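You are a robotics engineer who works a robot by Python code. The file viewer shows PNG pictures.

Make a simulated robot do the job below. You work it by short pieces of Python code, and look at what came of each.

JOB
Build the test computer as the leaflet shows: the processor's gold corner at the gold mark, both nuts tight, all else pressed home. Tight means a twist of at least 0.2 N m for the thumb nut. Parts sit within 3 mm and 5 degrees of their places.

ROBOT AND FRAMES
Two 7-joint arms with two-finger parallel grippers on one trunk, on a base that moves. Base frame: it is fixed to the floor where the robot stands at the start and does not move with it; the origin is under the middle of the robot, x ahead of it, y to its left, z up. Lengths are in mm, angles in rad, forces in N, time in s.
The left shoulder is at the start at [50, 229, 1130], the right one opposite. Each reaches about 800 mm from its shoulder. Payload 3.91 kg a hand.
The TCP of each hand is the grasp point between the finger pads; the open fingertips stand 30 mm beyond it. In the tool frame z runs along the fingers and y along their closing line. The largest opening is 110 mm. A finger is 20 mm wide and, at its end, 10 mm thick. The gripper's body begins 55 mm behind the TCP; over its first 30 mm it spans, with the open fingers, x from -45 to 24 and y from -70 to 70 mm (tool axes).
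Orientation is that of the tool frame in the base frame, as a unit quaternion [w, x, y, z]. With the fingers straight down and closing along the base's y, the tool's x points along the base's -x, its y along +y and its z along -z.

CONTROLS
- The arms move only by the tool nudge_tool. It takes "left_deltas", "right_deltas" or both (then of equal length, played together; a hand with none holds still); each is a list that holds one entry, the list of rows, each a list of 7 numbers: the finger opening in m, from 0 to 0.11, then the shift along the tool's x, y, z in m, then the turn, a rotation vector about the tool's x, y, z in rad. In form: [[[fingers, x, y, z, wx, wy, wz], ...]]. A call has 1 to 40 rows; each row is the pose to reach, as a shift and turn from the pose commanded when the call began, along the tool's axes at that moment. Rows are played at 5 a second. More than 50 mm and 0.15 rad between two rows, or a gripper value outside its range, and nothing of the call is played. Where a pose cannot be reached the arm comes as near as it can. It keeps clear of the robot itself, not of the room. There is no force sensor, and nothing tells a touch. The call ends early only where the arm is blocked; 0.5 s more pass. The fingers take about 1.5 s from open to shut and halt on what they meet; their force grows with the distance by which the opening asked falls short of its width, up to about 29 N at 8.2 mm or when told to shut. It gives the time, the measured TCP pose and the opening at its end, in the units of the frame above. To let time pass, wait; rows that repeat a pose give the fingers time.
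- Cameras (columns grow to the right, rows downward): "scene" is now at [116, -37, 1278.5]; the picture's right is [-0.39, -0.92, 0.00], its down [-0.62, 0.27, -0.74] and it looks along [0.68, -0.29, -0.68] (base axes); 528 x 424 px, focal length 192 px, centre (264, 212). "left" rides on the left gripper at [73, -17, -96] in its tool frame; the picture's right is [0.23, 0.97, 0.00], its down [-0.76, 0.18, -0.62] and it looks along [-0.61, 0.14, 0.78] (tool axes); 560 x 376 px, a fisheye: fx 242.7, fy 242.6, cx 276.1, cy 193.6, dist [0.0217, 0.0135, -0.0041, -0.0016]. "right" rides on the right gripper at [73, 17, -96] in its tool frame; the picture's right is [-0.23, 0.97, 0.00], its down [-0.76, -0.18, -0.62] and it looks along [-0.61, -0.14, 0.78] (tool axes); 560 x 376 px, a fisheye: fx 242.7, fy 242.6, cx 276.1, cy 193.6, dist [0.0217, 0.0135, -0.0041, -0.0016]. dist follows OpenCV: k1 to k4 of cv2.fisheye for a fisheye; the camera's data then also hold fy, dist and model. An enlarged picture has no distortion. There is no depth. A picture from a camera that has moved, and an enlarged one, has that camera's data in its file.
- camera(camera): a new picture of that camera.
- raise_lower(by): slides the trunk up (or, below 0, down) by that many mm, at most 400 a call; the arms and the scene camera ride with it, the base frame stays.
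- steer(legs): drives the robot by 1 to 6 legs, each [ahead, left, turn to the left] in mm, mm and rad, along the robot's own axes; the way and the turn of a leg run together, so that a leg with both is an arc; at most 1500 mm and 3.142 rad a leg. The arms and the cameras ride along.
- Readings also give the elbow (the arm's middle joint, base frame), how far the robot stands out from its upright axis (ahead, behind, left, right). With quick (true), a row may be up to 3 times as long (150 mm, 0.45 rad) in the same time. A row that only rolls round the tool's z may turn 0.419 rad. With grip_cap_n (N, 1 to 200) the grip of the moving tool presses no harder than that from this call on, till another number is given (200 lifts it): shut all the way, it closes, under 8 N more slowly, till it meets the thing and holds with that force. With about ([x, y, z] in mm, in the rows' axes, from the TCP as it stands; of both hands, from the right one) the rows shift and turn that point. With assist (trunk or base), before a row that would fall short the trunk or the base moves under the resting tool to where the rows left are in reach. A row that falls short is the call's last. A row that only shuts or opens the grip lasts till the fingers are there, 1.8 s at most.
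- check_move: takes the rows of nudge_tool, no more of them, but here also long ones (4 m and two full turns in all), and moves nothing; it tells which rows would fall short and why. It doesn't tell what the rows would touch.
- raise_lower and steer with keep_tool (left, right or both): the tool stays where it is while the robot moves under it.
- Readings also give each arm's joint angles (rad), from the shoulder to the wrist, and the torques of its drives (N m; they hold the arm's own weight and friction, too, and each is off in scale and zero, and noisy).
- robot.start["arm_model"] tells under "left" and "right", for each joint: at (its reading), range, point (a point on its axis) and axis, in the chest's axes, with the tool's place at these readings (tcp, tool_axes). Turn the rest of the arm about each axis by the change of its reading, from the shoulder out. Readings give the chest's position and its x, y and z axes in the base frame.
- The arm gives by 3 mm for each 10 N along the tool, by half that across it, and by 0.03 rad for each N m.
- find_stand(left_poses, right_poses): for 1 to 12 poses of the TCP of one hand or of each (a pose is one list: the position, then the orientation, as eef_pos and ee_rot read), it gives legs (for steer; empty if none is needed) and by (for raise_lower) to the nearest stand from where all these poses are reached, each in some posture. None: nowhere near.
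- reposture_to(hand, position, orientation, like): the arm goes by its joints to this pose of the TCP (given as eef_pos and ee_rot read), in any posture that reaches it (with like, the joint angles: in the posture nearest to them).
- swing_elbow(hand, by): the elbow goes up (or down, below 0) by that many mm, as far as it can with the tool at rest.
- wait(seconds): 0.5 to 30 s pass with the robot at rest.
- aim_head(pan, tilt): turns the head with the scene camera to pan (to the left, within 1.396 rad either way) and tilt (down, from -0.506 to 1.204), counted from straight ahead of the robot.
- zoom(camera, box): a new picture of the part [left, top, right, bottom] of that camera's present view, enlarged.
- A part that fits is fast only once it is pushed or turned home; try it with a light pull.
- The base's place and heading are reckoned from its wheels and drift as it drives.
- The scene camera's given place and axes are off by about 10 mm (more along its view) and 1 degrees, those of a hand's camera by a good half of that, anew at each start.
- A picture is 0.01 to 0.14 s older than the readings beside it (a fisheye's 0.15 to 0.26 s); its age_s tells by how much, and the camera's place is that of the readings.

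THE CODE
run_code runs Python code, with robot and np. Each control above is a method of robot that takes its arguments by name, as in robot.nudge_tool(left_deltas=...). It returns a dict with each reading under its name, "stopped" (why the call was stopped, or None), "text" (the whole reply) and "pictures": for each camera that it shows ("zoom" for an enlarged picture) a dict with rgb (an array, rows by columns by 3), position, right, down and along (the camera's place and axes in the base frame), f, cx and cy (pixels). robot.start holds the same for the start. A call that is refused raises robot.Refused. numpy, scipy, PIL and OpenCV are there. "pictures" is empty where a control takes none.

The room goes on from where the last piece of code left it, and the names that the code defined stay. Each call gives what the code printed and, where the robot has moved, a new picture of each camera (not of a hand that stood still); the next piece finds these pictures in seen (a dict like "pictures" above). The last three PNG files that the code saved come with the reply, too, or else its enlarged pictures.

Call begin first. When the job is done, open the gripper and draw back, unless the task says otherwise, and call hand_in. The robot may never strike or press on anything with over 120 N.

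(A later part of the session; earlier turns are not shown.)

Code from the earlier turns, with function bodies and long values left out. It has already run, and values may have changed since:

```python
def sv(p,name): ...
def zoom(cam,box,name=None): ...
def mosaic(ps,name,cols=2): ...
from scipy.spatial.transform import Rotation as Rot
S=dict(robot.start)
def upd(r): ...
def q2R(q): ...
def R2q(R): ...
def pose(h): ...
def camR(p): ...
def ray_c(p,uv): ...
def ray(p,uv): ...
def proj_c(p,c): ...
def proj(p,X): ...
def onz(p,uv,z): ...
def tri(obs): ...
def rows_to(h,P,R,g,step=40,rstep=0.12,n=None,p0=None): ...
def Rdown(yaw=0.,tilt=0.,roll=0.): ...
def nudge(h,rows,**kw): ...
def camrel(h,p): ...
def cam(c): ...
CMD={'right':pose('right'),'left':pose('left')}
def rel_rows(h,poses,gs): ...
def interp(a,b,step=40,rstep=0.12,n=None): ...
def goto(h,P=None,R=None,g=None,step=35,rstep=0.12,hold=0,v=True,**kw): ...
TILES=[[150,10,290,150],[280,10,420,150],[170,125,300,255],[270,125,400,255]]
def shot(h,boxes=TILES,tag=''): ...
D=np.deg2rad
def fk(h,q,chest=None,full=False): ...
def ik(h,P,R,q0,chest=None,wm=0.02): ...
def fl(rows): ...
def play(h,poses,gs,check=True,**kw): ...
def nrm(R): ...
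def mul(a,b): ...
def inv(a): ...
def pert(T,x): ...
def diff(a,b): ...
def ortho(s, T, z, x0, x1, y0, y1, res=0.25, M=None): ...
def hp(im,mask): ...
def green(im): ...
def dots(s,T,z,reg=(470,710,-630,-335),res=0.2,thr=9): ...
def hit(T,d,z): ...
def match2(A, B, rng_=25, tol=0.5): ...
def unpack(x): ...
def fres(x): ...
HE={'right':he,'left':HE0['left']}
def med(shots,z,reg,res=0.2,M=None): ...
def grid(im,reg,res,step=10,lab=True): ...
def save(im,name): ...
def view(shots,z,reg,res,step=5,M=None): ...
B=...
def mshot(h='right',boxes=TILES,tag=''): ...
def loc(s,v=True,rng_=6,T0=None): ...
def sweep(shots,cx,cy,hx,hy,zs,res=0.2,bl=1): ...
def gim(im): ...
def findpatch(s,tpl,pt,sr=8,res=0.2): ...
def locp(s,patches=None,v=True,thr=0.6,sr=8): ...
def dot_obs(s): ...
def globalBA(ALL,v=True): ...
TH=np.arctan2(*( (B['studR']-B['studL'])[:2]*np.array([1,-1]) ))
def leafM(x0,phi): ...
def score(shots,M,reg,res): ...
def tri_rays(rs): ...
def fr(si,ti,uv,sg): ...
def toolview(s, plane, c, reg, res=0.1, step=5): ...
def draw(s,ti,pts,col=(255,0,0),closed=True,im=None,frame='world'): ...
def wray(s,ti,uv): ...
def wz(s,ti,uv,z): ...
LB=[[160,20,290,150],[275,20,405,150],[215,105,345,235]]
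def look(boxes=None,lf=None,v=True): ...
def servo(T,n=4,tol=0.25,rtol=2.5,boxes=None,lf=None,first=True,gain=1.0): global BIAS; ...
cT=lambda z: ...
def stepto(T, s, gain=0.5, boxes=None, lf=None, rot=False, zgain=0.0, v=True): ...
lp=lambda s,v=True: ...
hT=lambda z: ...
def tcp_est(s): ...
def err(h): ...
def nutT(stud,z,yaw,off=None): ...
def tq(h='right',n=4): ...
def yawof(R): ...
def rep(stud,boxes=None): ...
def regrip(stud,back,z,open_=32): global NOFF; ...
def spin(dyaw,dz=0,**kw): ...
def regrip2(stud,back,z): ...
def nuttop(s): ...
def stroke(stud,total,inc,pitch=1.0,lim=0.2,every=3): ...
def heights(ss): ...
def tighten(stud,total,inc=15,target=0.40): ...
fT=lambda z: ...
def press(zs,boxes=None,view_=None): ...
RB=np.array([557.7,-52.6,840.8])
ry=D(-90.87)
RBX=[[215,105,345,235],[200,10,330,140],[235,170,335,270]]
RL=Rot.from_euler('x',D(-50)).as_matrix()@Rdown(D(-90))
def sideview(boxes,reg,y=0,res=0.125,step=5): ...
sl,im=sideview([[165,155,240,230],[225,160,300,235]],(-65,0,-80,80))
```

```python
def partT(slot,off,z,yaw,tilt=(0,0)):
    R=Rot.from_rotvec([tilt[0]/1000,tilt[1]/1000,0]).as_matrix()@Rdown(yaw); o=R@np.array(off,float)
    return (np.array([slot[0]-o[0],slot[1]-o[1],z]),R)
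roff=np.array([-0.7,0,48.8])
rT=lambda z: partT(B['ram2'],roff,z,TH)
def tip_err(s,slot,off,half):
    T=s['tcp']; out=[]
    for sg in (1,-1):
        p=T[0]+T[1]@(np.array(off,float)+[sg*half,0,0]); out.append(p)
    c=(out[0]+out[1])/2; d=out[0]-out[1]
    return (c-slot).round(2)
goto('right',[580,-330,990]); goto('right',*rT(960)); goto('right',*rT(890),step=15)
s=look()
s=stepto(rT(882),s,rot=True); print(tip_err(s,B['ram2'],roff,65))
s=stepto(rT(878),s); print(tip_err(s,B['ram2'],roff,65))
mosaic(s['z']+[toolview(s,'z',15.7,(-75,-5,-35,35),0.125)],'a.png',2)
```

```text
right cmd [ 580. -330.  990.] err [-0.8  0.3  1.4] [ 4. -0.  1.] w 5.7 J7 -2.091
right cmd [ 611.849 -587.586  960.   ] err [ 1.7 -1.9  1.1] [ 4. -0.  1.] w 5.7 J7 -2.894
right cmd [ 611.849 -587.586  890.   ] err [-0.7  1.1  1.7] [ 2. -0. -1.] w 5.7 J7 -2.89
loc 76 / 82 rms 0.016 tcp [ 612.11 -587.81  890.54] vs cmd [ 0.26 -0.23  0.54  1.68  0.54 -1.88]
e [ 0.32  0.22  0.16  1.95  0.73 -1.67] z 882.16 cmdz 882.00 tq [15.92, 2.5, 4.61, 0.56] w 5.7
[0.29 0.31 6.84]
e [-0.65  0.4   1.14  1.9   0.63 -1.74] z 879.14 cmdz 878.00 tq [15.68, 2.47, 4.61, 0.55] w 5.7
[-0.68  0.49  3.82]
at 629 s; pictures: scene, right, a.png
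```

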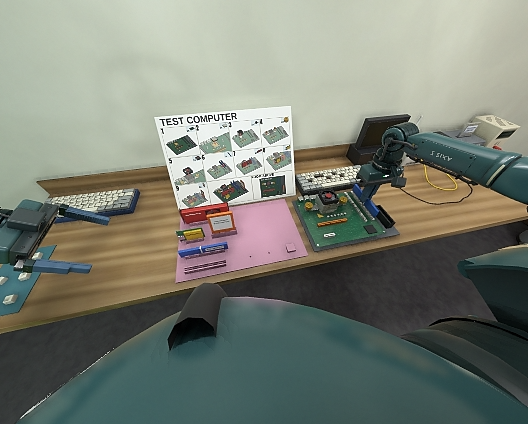

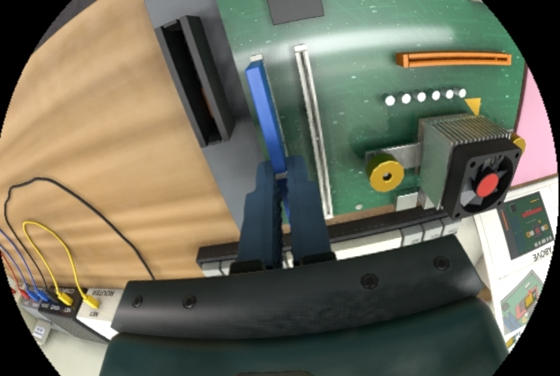

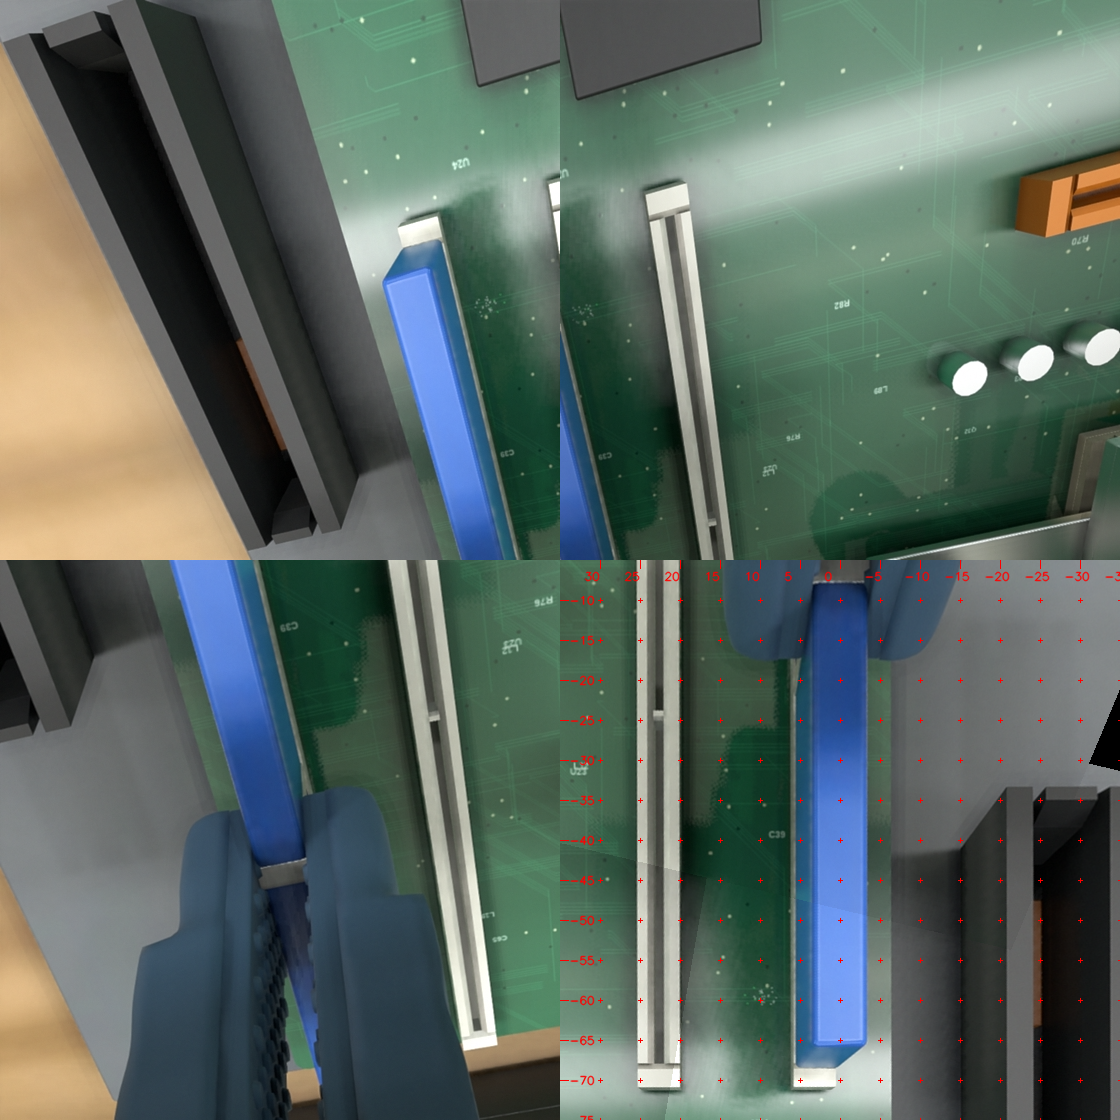

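```python
def fine(Tf,z,s,slot,off,boxes=None,tol=0.35,n=5):
    for i in range(n):
        e=tip_err(s,slot,off,1)
        if np.abs(e[:2]).max()<tol and i>0: break
        goto('right',np.r_[CMD['right'][0][:2]-0.45*e[:2],z],step=6,v=False); s=look(boxes,v=False); print(' fine',tip_err(s,slot,off,1),diff(s['tcp'],Tf(z))[3:].round(1))
    return s
def lower(zs,s,slot,off,boxes=None,gain=0.25,stop=2.0):
    for z in zs:
        e=tip_err(s,slot,off,1)
        goto('right',np.r_[CMD['right'][0][:2]-gain*e[:2],z],step=3,v=False); s=look(boxes,v=False)
        gap=s['tcp'][0][2]-z
        print('cmd %.1f z %.2f gap %.1f'%(z,s['tcp'][0][2],gap),'tip',tip_err(s,slot,off,1),'rot',diff(s['tcp'],CMD['right'])[3:].round(1),'tq',S['right_joint torques'][:4],'w',s['w'])
        if gap>stop: break
    return s
s=fine(rT,876.8,s,B['ram2'],roff,LB[:2])
s=lower([875,873.5,872,870.5,869,867.5],s,B['ram2'],roff,LB[:2])
s=look(); mosaic([s['z'][0],toolview(s,'z',15.7,(-75,-5,-35,35),0.125),zoom('scene',[345,185,395,225])],'a.png',3)
```

```text
fine [-0.22 -0.47  2.22] [ 2.1  0.7 -1.7]
 fine [-0.22 -0.55  2.28] [ 2.   0.8 -1.9]
 fine [-0.19 -0.51  2.27] [ 2.1  0.7 -1.8]
 fine [-0.19 -0.49  2.27] [ 2.   0.7 -1.7]
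 fine [0.06 0.52 2.1 ] [ 2.3  0.7 -1.6]
cmd 875.0 z 875.24 gap 0.2 tip [ 0.82 -0.61 -0.08] rot [ 2.9  1.1 -2.4] tq [15.79, 2.45, 4.69, 0.53] w 5.7
cmd 873.5 z 874.07 gap 0.6 tip [-0.12 -0.14 -1.25] rot [ 4.3  0.6 -2.2] tq [14.77, 2.22, 4.35, 0.45] w 5.7
cmd 872.0 z 872.67 gap 0.7 tip [-0.14 -0.   -2.64] rot [ 3.4  0.8 -2.1] tq [15.56, 2.05, 4.72, 0.4] w 5.7
cmd 870.5 z 871.32 gap 0.8 tip [-0.07  0.19 -4.  ] rot [ 2.5  1.9 -2.4] tq [14.47, 2.49, 4.21, 0.54] w 5.7
cmd 869.0 z 871.31 gap 2.3 tip [-0.07  0.19 -4.01] rot [ 2.5  1.7 -2.5] tq [13.71, 2.07, 4.03, 0.47] w 5.7
loc 70 / 75 rms 0.021 tcp [ 611.85 -587.45  871.34] vs cmd [-0.25 -0.57  2.34  2.08  1.54 -2.52]
at 639 s; pictures: scene, right, a.png
```

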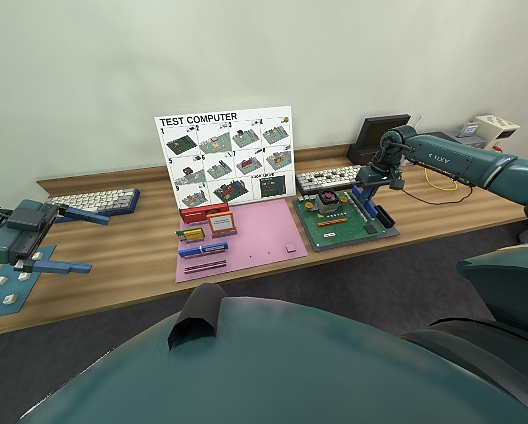

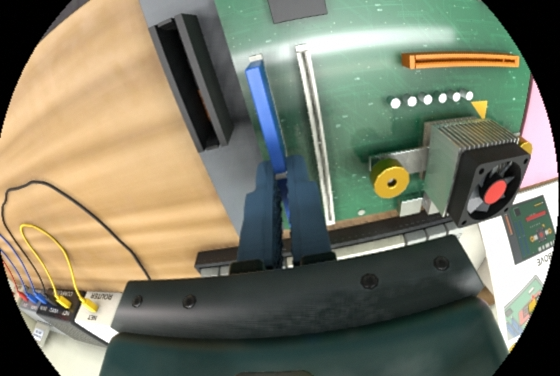

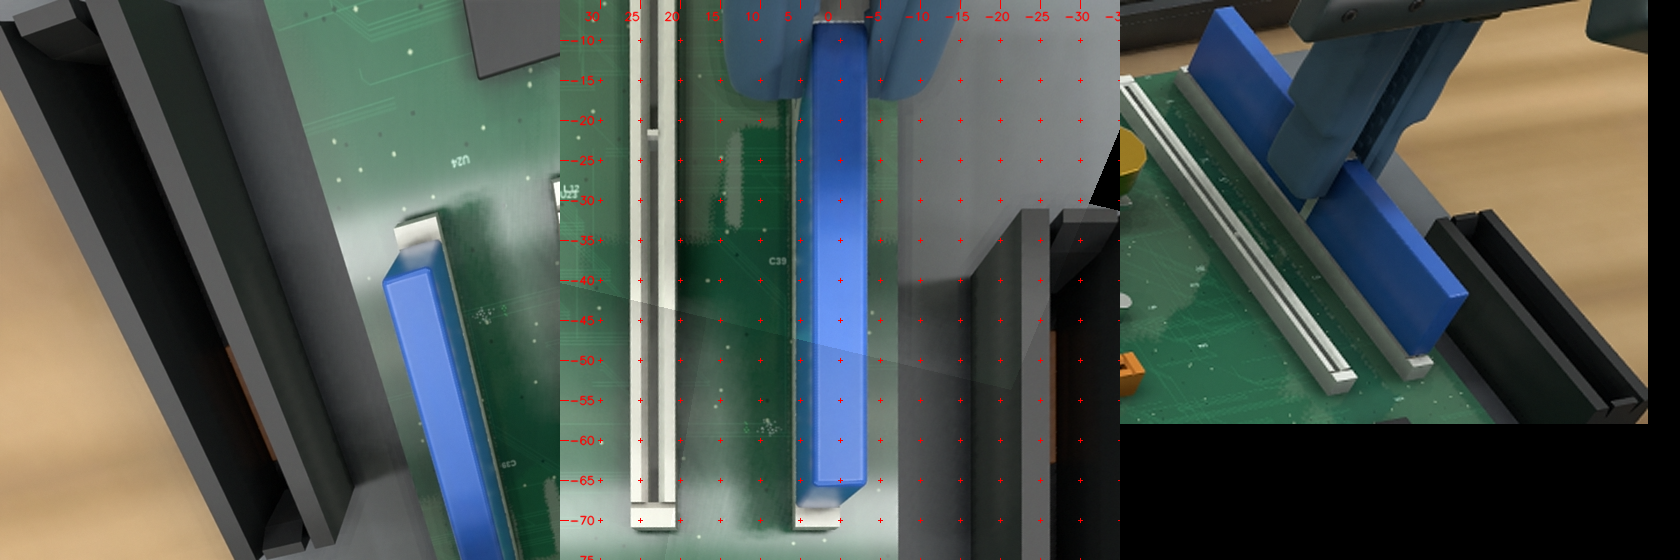

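```python
o=press([867,865,863,861,859],boxes=LB)
mosaic([toolview(s,'z',15.7,(-75,-0,-20,20),0.125) for s in o],'a.png',5)
```

```text
cmd 867.0 z 871.34 gap 4.3 xy [ 611.83 -587.44] rot [ 1.8  1.2 -2.7] tq [11.01, 1.62, 3.14, 0.92] w 5.7
cmd 865.0 z 871.32 gap 6.3 xy [ 611.83 -587.48] rot [ 2.7  1.1 -2.4] tq [9.06, 1.92, 2.28, -0.03] w 5.7
cmd 863.0 z 871.31 gap 8.3 xy [ 611.87 -587.44] rot [ 1.8  1.7 -2.7] tq [7.9, 0.63, 2.03, 0.43] w 5.7
cmd 861.0 z 871.29 gap 10.3 xy [ 611.86 -587.42] rot [ 1.2  1.  -3. ] tq [6.31, 0.18, 1.24, 0.14] w 5.7
cmd 859.0 z 871.25 gap 12.2 xy [ 611.85 -587.42] rot [ 1.2 -0.3 -3.2] tq [5.42, 0.1, 0.69, 0.23] w 5.7
at 643 s; pictures: scene, a.png
```

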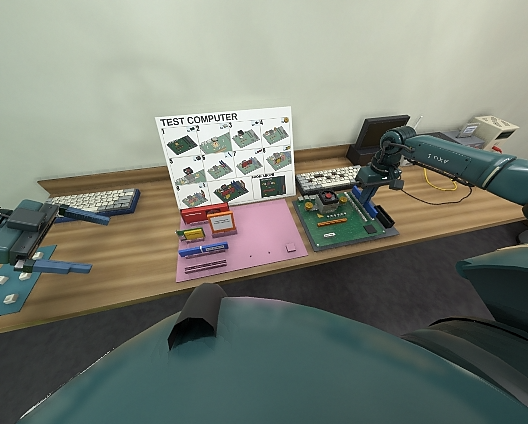

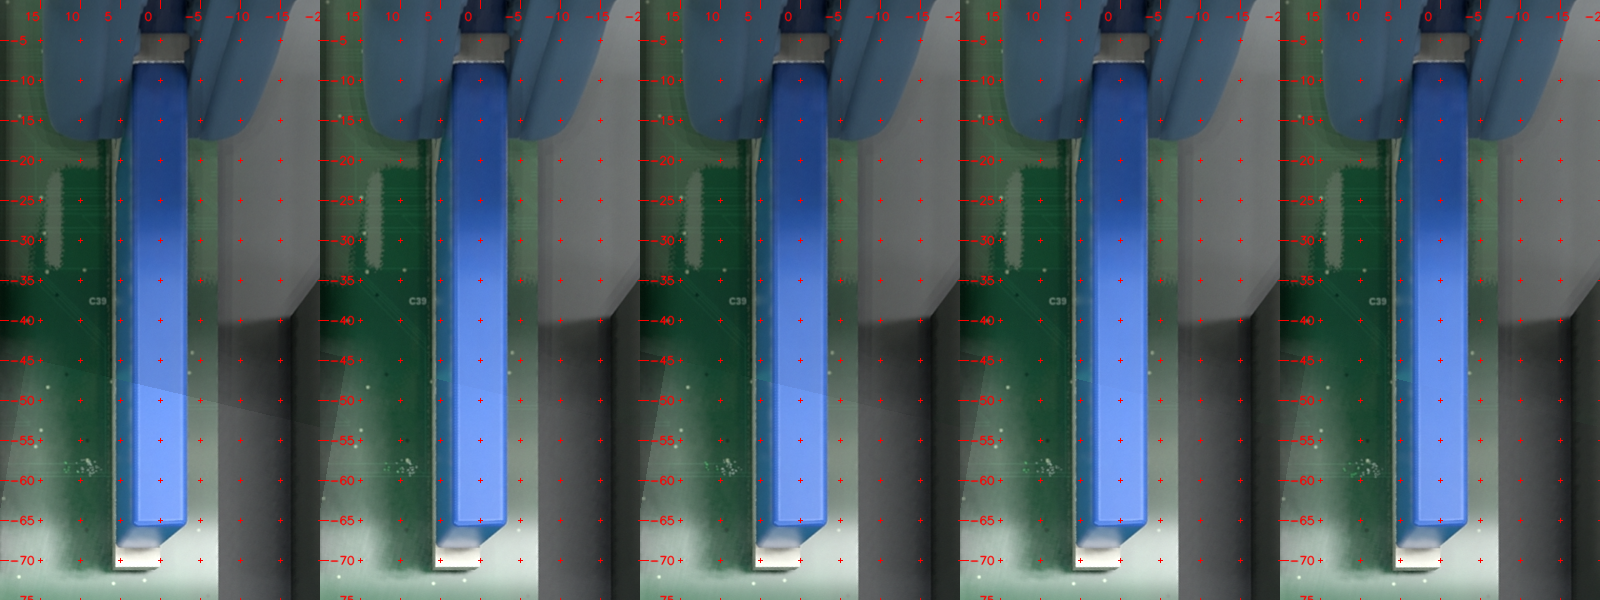

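```python
o=press([866,870,871.3,871.9,872.4],boxes=LB[:2])
```

```text
cmd 866.0 z 871.23 gap 5.2 xy [ 611.88 -587.46] rot [ 2.   0.3 -2.8] tq [10.67, 1.34, 2.93, 0.2] w 5.7
cmd 870.0 z 871.24 gap 1.2 xy [ 611.85 -587.48] rot [ 2.4 -0.2 -2.6] tq [14.96, 2.12, 4.26, 0.39] w 5.7
cmd 871.3 z 871.24 gap -0.1 xy [ 611.87 -587.48] rot [ 2.6  0.2 -2.5] tq [17.0, 2.44, 5.1, 0.37] w 5.7
cmd 871.9 z 871.24 gap -0.7 xy [ 611.87 -587.49] rot [ 2.7  0.1 -2.5] tq [17.46, 2.48, 5.13, 0.48] w 5.7
cmd 872.4 z 871.24 gap -1.2 xy [ 611.87 -587.5 ] rot [ 3.   0.3 -2.4] tq [18.62, 2.57, 5.77, 0.13] w 5.7
at 648 s; pictures: scene, 2004_zoom.png, 2008_zoom.png, 2009_zoom.png
```

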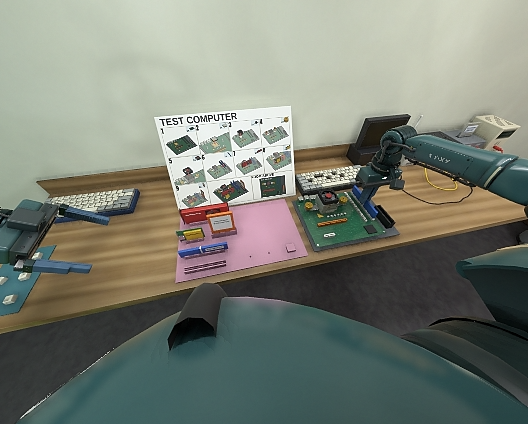

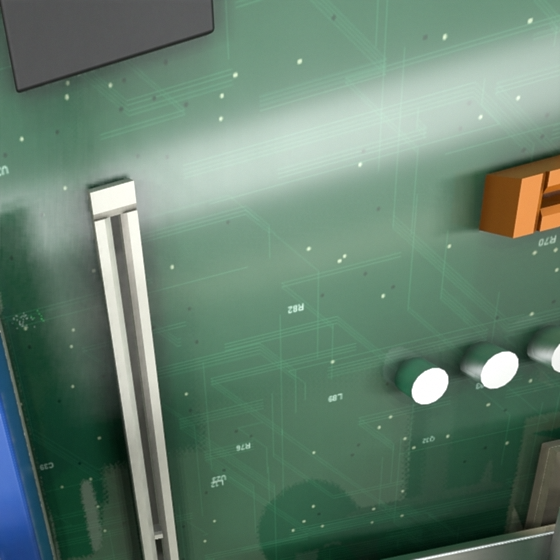

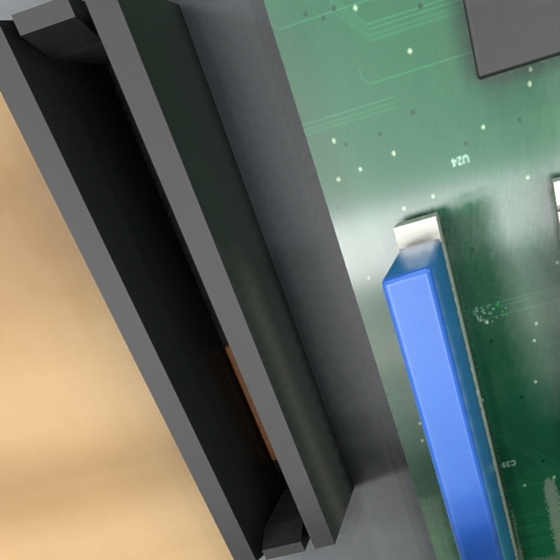

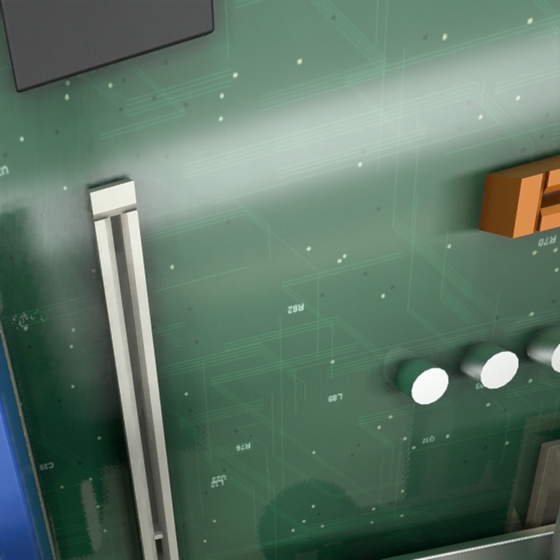

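```python
goto('right',np.r_[CMD['right'][0][:2],870.8]); goto('right',g=18,hold=2)
goto('right',CMD['right'][0]+[0,0,60],step=12)
goto('right',[580,-420,985],Rdown(D(-60)),g=22)
goto('right',[RB[0]-0.3,RB[1],985],Rdown(ry))
goto('right',[RB[0]-0.3,RB[1],885],step=20)
s=mshot(boxes=RBX); s['tcp']=tcp_est(s); print(diff(s['tcp'],s['cmd']))
save(toolview(s,'z',s['tcp'][0][2]-840.8,(-75,75,-30,30),0.125),'a.png')
```

```text
right cmd [ 612.095 -586.884  870.8  ] err [-0.6 -0.5  0. ] [ 5.  0. -0.] w 5.7 J7 -2.894
right cmd [ 612.095 -586.884  870.8  ] err [-0.5 -0.5  0.1] [ 5. -2. -0.] w 18.2 J7 -2.894
right cmd [ 612.095 -586.884  930.8  ] err [-1.9  0.1  0.7] [ 5. -2. -0.] w 18.2 J7 -2.883
right cmd [ 580. -420.  985.] err [-2.7  2.3  0.2] [-5. -1.  2.] w 21.7 J7 -1.295
right cmd [557.4 -52.6 985. ] err [1.  0.2 1. ] [3. 3. 1.] w 21.7 J7 -0.12
right cmd [557.4 -52.6 885. ] err [-1.1 -0.6  1.4] [0. 3. 3.] w 21.7 J7 -0.138
[-0.905 -0.607  1.465  1.927  2.133  1.938]
at 658 s; pictures: scene, right, a.png
```

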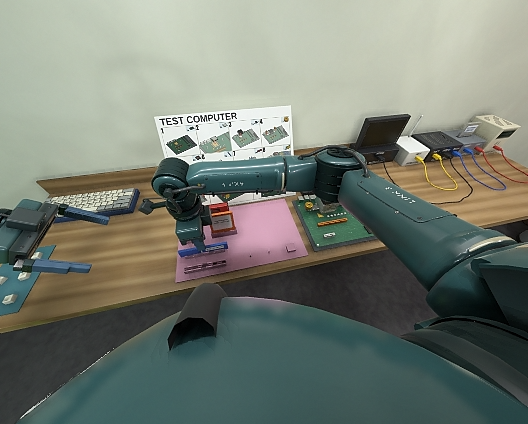

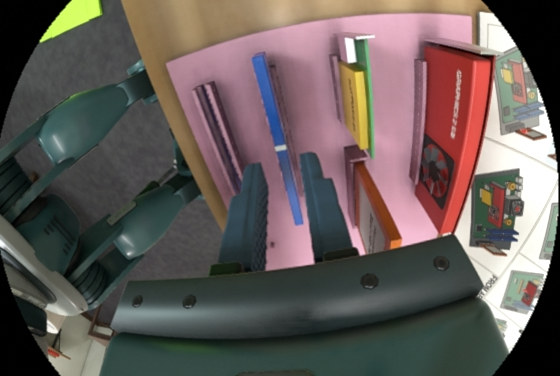

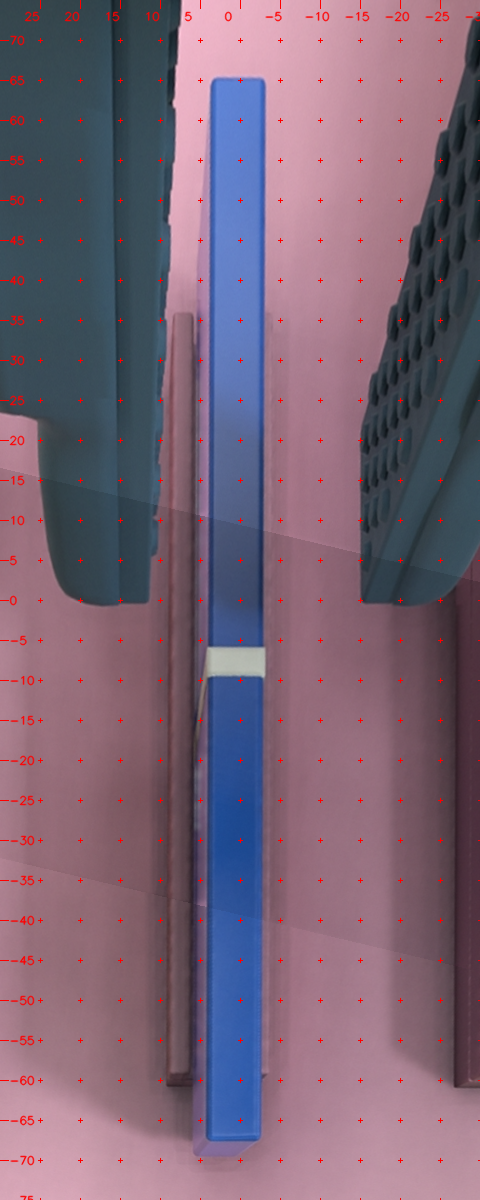

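```python
goto('right',[557.8,-52.0,870],step=8)
goto('right',[557.8,-52.0,855.5],step=8)
s=mshot(boxes=RBX); s['tcp']=tcp_est(s); zr=s['tcp'][0][2]-840.8; print(zr)
a=toolview(s,'z',zr,(-75,75,-15,15),0.125)
goto('right',g=0,hold=3); s=mshot(boxes=RBX); print(s['w']); b=toolview(s,'z',zr,(-75,75,-15,15),0.125)
goto('right',CMD['right'][0]+[0,0,30],step=6); s=mshot(boxes=RBX); print(s['w'],S['right_joint torques']); c=toolview(s,'z',zr,(-75,75,-15,15),0.125)
mosaic([a,b,c],'a.png',3)
goto('right',[557,-52,995],step=25)
goto('right',[540,-20,1000],Rdown(D(-0.98)))
sl,im=sideview([[175,155,250,230],[235,160,310,235]],(-65,0,-70,90)); save(im,'b.png')
```

```text
right cmd [557.8 -52.  870. ] err [-0.7 -0.1  0.2] [0. 3. 2.] w 21.7 J7 -0.147
right cmd [557.8 -52.  855.5] err [-1.1 -0.6  1.3] [0. 3. 2.] w 21.7 J7 -0.154
15.583780823748612
right cmd [557.8 -52.  855.5] err [-1.3 -0.6  1.1] [0. 3. 2.] w 6.0 J7 -0.154
6.0
right cmd [557.8 -52.  885.5] err [-1.6 -0.4  1.6] [ 3. -0.  2.] w 6.0 J7 -0.14
6.0 [20.08, -1.62, 4.7, 0.86, 0.01, -0.09, -0.01]
right cmd [557. -52. 995.] err [-0.3  0.1  1.9] [0. 3. 2.] w 6.0 J7 -0.113
right cmd [ 540.  -20. 1000.] err [ 0.5 -0.3  1.1] [-2.  2. -1.] w 6.0 J7 -1.627
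at 669 s; pictures: scene, right, a.png, b.png
```

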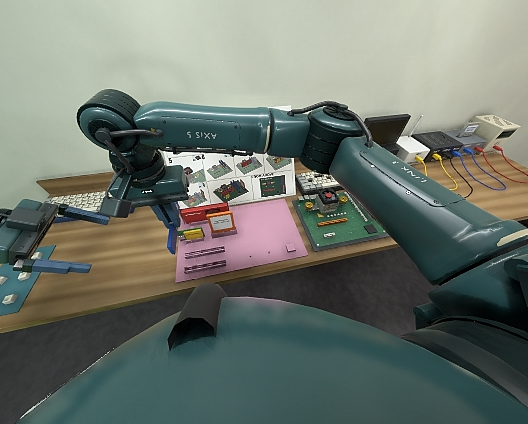

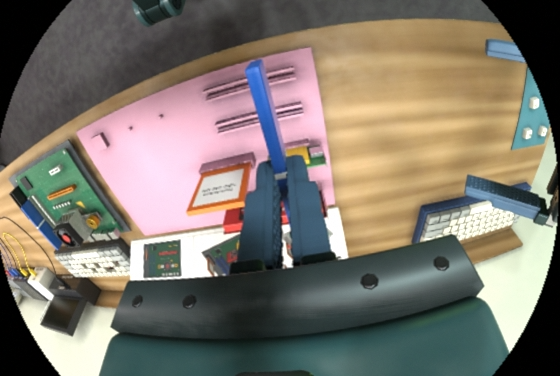

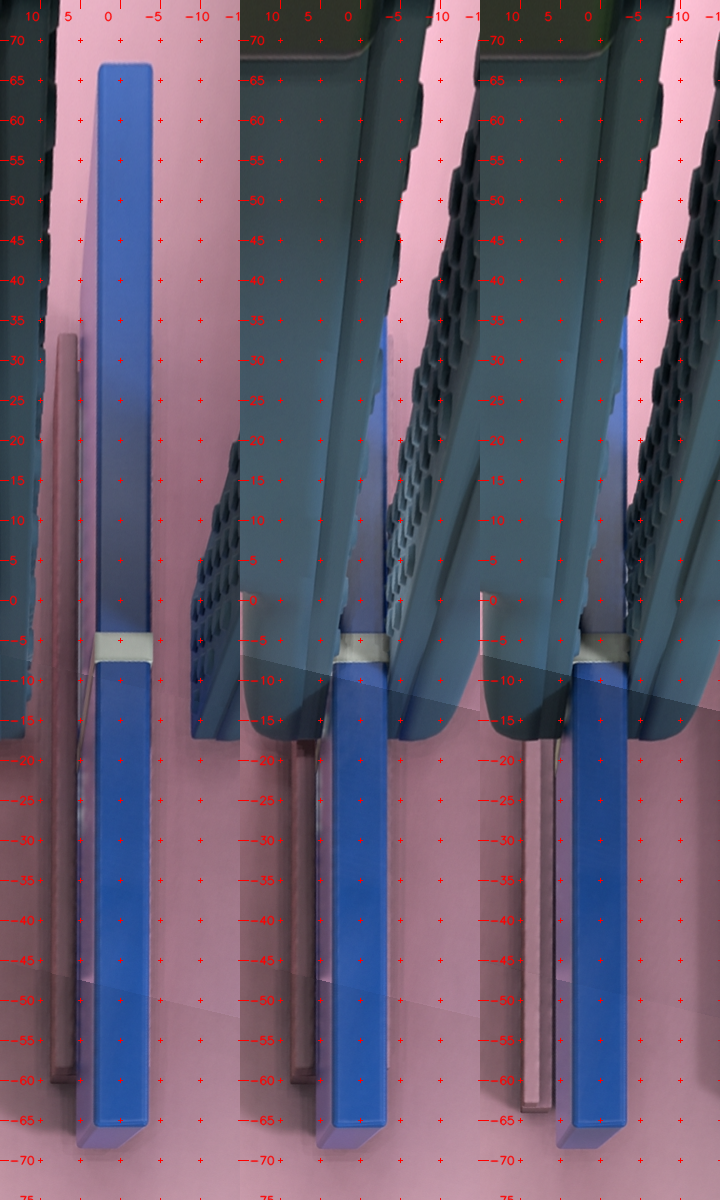

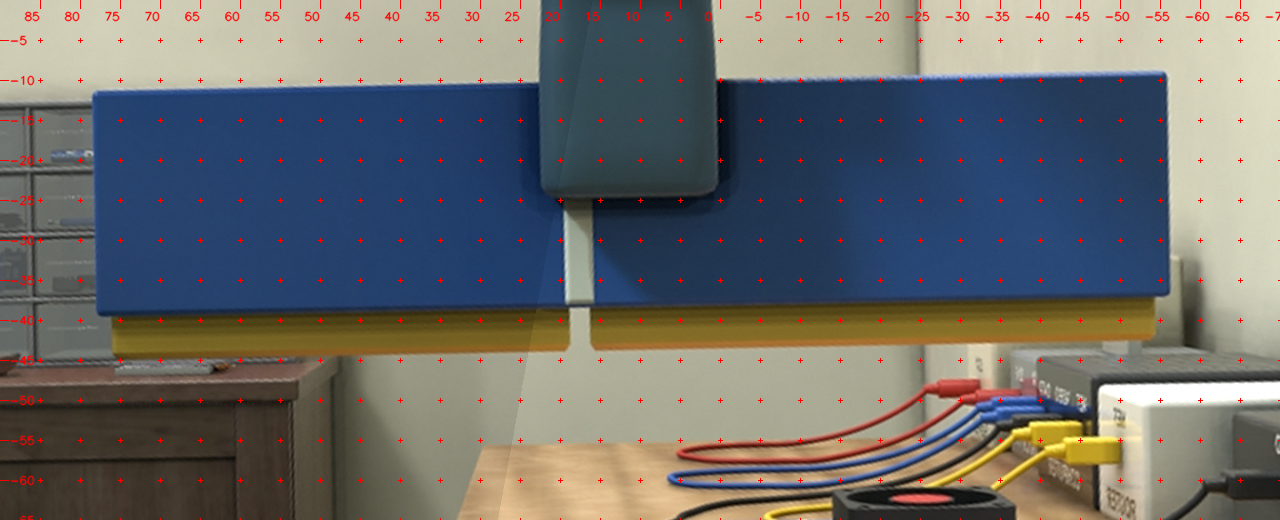

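```python
roff=np.array([-0.65,0,48.6]); rT=lambda z: partT(B['ram1'],roff,z,TH)
goto('right',[580,-330,995]); goto('right',*rT(965)); goto('right',*rT(915),step=20)
s=look(); print(tip_err(s,B['ram1'],roff,1))
s=stepto(rT(885),s,rot=True); print(tip_err(s,B['ram1'],roff,1))
s=stepto(rT(879),s); print(tip_err(s,B['ram1'],roff,1))
s=fine(rT,876.5,s,B['ram1'],roff,LB[:2],tol=0.5,n=4)
s=lower([874.8,873.3,871.8,870.3,868.5],s,B['ram1'],roff,LB[:2])
s=look(); mosaic([s['z'][0],toolview(s,'z',15.5,(-75,-5,-35,35),0.125),zoom('scene',[340,185,390,225])],'a.png',3)
```

```text
right cmd [ 580. -330.  995.] err [-2.2 -2.4  0.9] [2. 2. 5.] w 6.0 J7 -2.096
right cmd [ 612.302 -561.555  965.   ] err [-1.3  0.9  0.9] [0. 2. 5.] w 6.0 J7 -2.808
right cmd [ 612.302 -561.555  915.   ] err [-0.2  0.4  0.4] [0. 2. 5.] w 6.0 J7 -2.812
loc 94 / 97 rms 0.020 tcp [ 612.1  -562.08  915.1 ] vs cmd [-0.2  -0.53  0.1  -0.31 -0.22  2.59]
[-0.19 -0.54 39.99]
e [ 0.01 -0.58 -0.   -0.53 -0.13  2.51] z 885.00 cmdz 885.00 tq [15.77, 2.34, 4.79, 0.65] w 6.0
[ 0.02 -0.61  9.88]
e [-0.08 -0.68  0.45 -0.38 -0.03  2.58] z 879.45 cmdz 879.00 tq [15.74, 2.31, 4.8, 0.65] w 6.0
[-0.08 -0.7   4.33]
 fine [0.18 0.27 2.14] [-0.2  0.3  2.5]
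cmd 874.8 z 876.09 gap 1.3 tip [0.18 0.24 0.98] rot [-0.3 -0.2  3.8] tq [15.56, 2.24, 4.68, 0.41] w 6.0
cmd 873.3 z 874.12 gap 0.8 tip [-0.49  0.52 -0.99] rot [-0.5 -1.   3.8] tq [15.01, 2.46, 4.16, 0.61] w 6.0
cmd 871.8 z 872.21 gap 0.4 tip [-0.2  0.2 -2.9] rot [-0.4 -0.3  3.7] tq [15.15, 2.62, 4.47, 0.43] w 6.0
cmd 870.3 z 871.02 gap 0.7 tip [-0.2   0.18 -4.1 ] rot [-0.5 -0.1  3.8] tq [15.54, 2.46, 4.66, 0.63] w 6.0
cmd 868.5 z 870.98 gap 2.5 tip [ 0.1   0.12 -4.14] rot [-0.3  1.   3.5] tq [14.63, 2.13, 4.1, 0.42] w 6.0
loc 76 / 87 rms 0.021 tcp [ 612.47 -561.42  870.98] vs cmd [-0.1  -0.38  2.48 -0.41  1.08  3.62]
at 684 s; pictures: scene, right, a.png
```

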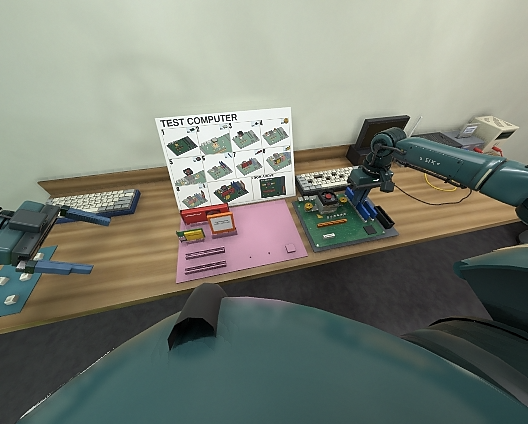

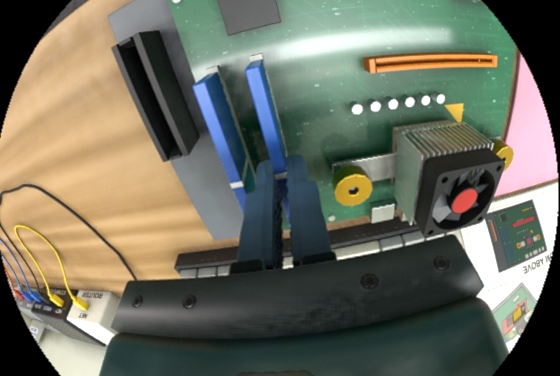

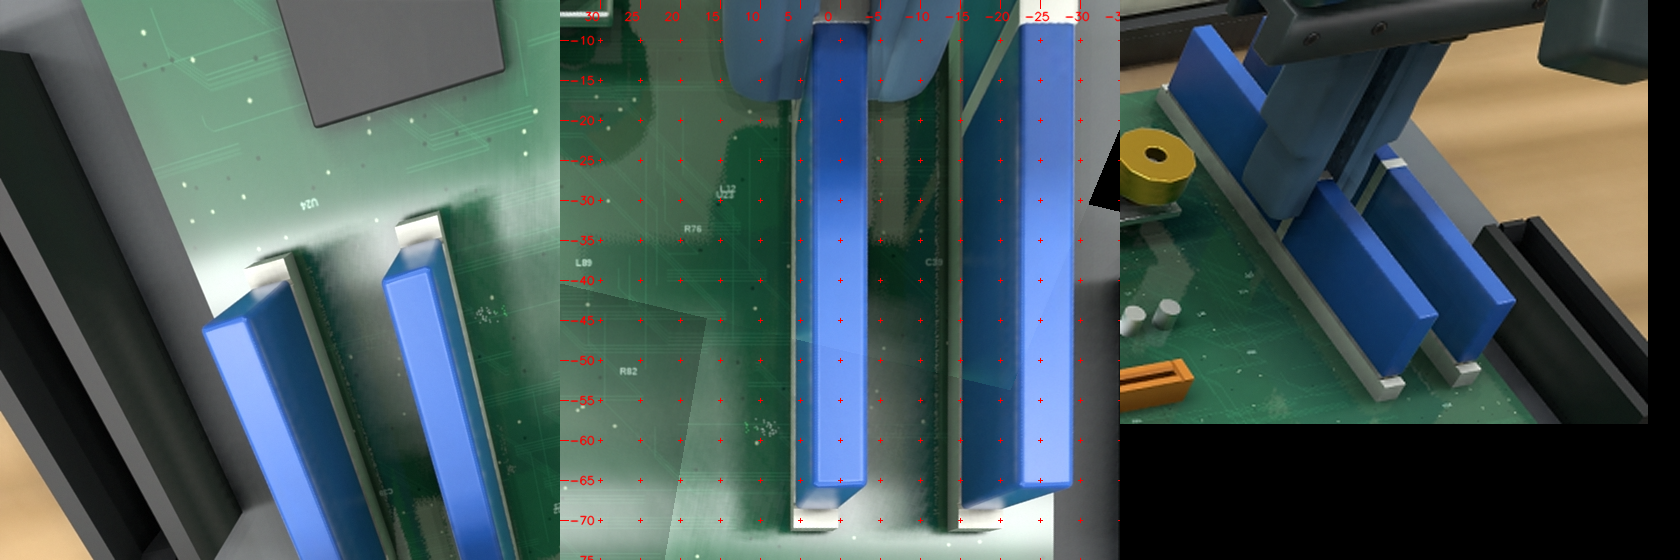

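```python
o=press([865,860,866,870,871.6,872.1],boxes=LB[:2])
if o[-1]['tcp'][0][2]-o[1]['tcp'][0][2]<0.15:
    goto('right',np.r_[CMD['right'][0][:2],870.5]); goto('right',g=15,hold=2)
    goto('right',CMD['right'][0]+[0,0,60],step=12)
    goto('right',[600,-540,945],Rdown(D(-90)),g=40); sa=look(TILES)
    goto('right',[600,-520,945],Rdown(D(-270)+D(100)),g=40); goto('right',[600,-550,945],Rdown(D(-270))); sb=look(TILES)
    print([round(sweep([sa,sb],cx,cy,4,5,np.arange(850,862,.1))[0],1) for cx,cy in ((546.5,-560.4),(606,-561.4),(679,-562.7),(546,-586.4),(605.6,-587.4),(679,-588.7))])
    mosaic(sa['z']+sb['z'],'a.png',4)
```

```text
cmd 865.0 z 870.96 gap 6.0 xy [ 612.41 -561.41] rot [-0.7 -0.1  3.3] tq [10.91, 1.47, 3.2, 0.79] w 6.0
cmd 860.0 z 870.95 gap 10.9 xy [ 612.45 -561.4 ] rot [-1.1  0.2  2.8] tq [7.38, 0.43, 1.53, 0.14] w 6.0
cmd 866.0 z 870.96 gap 5.0 xy [ 612.4  -561.41] rot [-0.9 -1.1  3.2] tq [11.72, 1.42, 3.49, 0.26] w 6.0
cmd 870.0 z 870.96 gap 1.0 xy [ 612.47 -561.44] rot [-0.1  0.6  3.6] tq [16.4, 1.95, 4.87, 0.28] w 6.0
cmd 871.6 z 870.96 gap -0.6 xy [ 612.48 -561.41] rot [-0.8  0.7  3.4] tq [17.7, 1.57, 5.31, 0.58] w 6.0
cmd 872.1 z 870.97 gap -1.1 xy [ 612.46 -561.38] rot [-1.5  0.3  3.3] tq [18.9, 1.4, 5.94, 0.93] w 6.0
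right cmd [ 612.566 -561.039  870.5  ] err [-0.9 -0.3  1.6] [-0. -0.  4.] w 6.0 J7 -2.817
right cmd [ 612.566 -561.039  870.5  ] err [-0.9 -0.3  1.6] [-2.  2. -0.] w 15.0 J7 -2.813
right cmd [ 612.566 -561.039  930.5  ] err [ 0.2 -2.3  1.5] [-2.  2. -0.] w 15.0 J7 -2.808
right cmd [ 600. -540.  945.] err [0.7 0.1 0. ] [-0. -3. -0.] w 40.2 J7 -1.171
loc 133 / 136 rms 0.015 tcp [ 600.69 -540.56  944.55] vs cmd [ 0.69 -0.56 -0.45  0.57 -2.05 -0.41]
right cmd [ 600. -520.  945.] err [-0.5 -0.4  1.3] [-2. -0.  1.] w 40.2 J7 0.286
right cmd [ 600. -550.  945.] err [0.5 1.2 0. ] [ 1. -1. -0.] w 40.2 J7 1.943
loc 149 / 154 rms 0.024 tcp [ 600.58 -549.79  945.16] vs cmd [ 0.58  0.21  0.16  0.09 -2.7   1.1 ]
[np.float64(855.1), np.float64(855.6), np.float64(855.1), np.float64(861.9), np.float64(855.6), np.float64(854.9)]
at 704 s; pictures: scene, right
```

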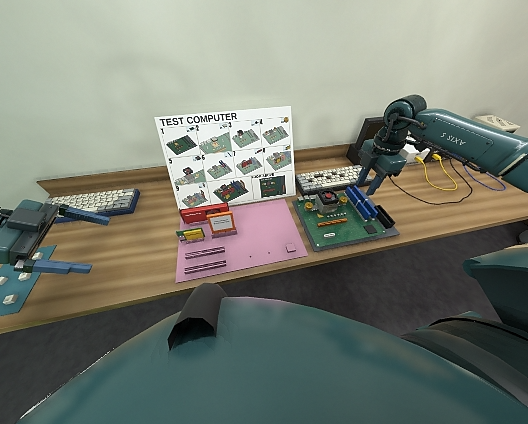

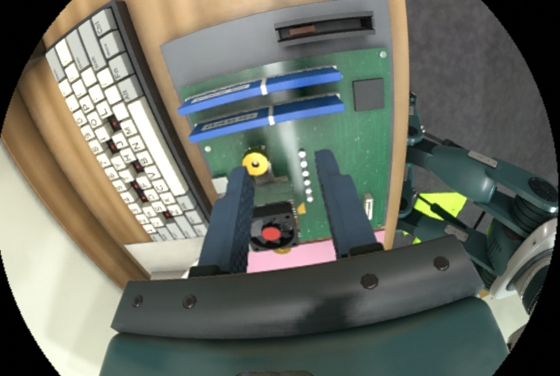

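```python
sd=look([[265,0,385,80],[175,55,275,150],[260,50,360,130],[215,105,345,235]])
print([round(sweep([sa,sd],cx,cy,3,5,np.arange(850,862,.1))[0],1) for cx,cy in ((546.5,-560.4),(679,-562.7),(546,-586.4),(679,-588.7))])
a=view([sd],855.3,(535,690,-600,-550),0.2)
b=view([sd],839.07,(500,600,-645,-605),0.125); b=np.clip(255*(b/255.)**0.5,0,255).astype(np.uint8)
c=view([sd],820,(500,600,-645,-605),0.125); c=np.clip(255*(c/255.)**0.5,0,255).astype(np.uint8)
mosaic([a,b,c],'a.png',3); print(sd['T'][0])
```

```text
loc 90 / 97 rms 0.032 tcp [ 600.44 -549.87  945.06] vs cmd [ 0.44  0.13  0.06 -0.04 -2.76  1.67]
[np.float64(855.1), np.float64(855.0), np.float64(860.9), np.float64(854.9)]
[ 586.307 -629.642 1040.187]
at 705 s; pictures: scene, a.png
```

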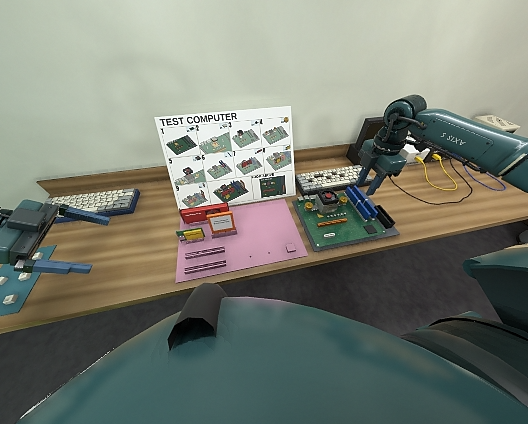

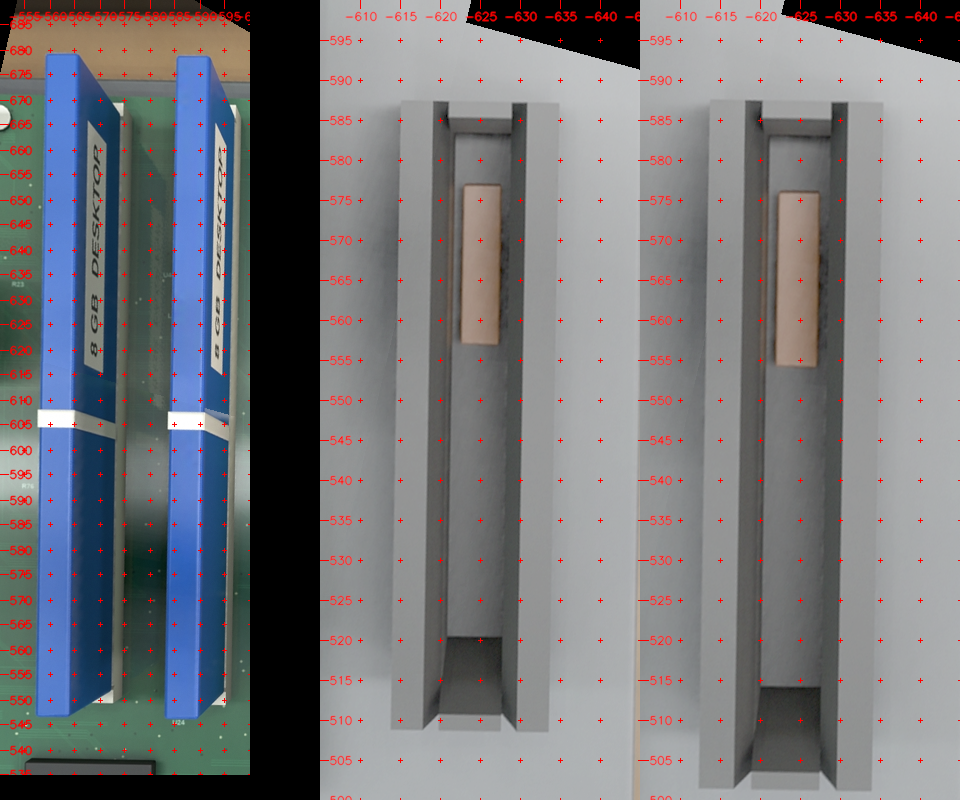

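```python
goto('right',[600,-520,985],Rdown(D(-180)),g=36); goto('right',[620,-330,995],Rdown(ry))
goto('right',[680,-56,995]); 
GB=[[215,105,345,235],[200,10,330,140],[235,170,335,270],[290,60,420,190]]
goto('right',[682,-56,915],step=20)
s=mshot(boxes=GB); s['tcp']=tcp_est(s); print(diff(s['tcp'],s['cmd'])); gs1=s
goto('right',[668,-56,915],step=20); gs2=mshot(boxes=GB); 
goto('right',[682,-56,915],step=20); gs3=mshot(boxes=GB); gs3['tcp']=tcp_est(gs3)
mosaic([view([q],868.5,(655,705,-150,25),0.125) for q in (gs1,gs2)],'a.png',1); mosaic(gs3['z'][:3],'b.png',3)
```

```text
right cmd [ 600. -520.  985.] err [-0.1 -0.1  0.5] [-0. -2.  3.] w 36.1 J7 0.459
right cmd [ 620. -330.  995.] err [-0.6  0.4  0.5] [-4.  1. -2.] w 36.1 J7 -0.625
right cmd [680. -56. 995.] err [-2.1 -0.6  0. ] [-6.  6. -2.] w 36.1 J7 -0.59
right cmd [682. -56. 915.] err [0.  0.9 1.6] [-4.  4. -2.] w 36.1 J7 -0.616
[-0.259  0.985  1.781 -3.622  3.627 -2.517]
right cmd [668. -56. 915.] err [-0.3  0.4  1.5] [-1.  1. -2.] w 36.1 J7 -0.543
right cmd [682. -56. 915.] err [-0.8  0.5  0.4] [-3.  6. -5.] w 36.1 J7 -0.613
at 717 s; pictures: scene, right, a.png, b.png
```

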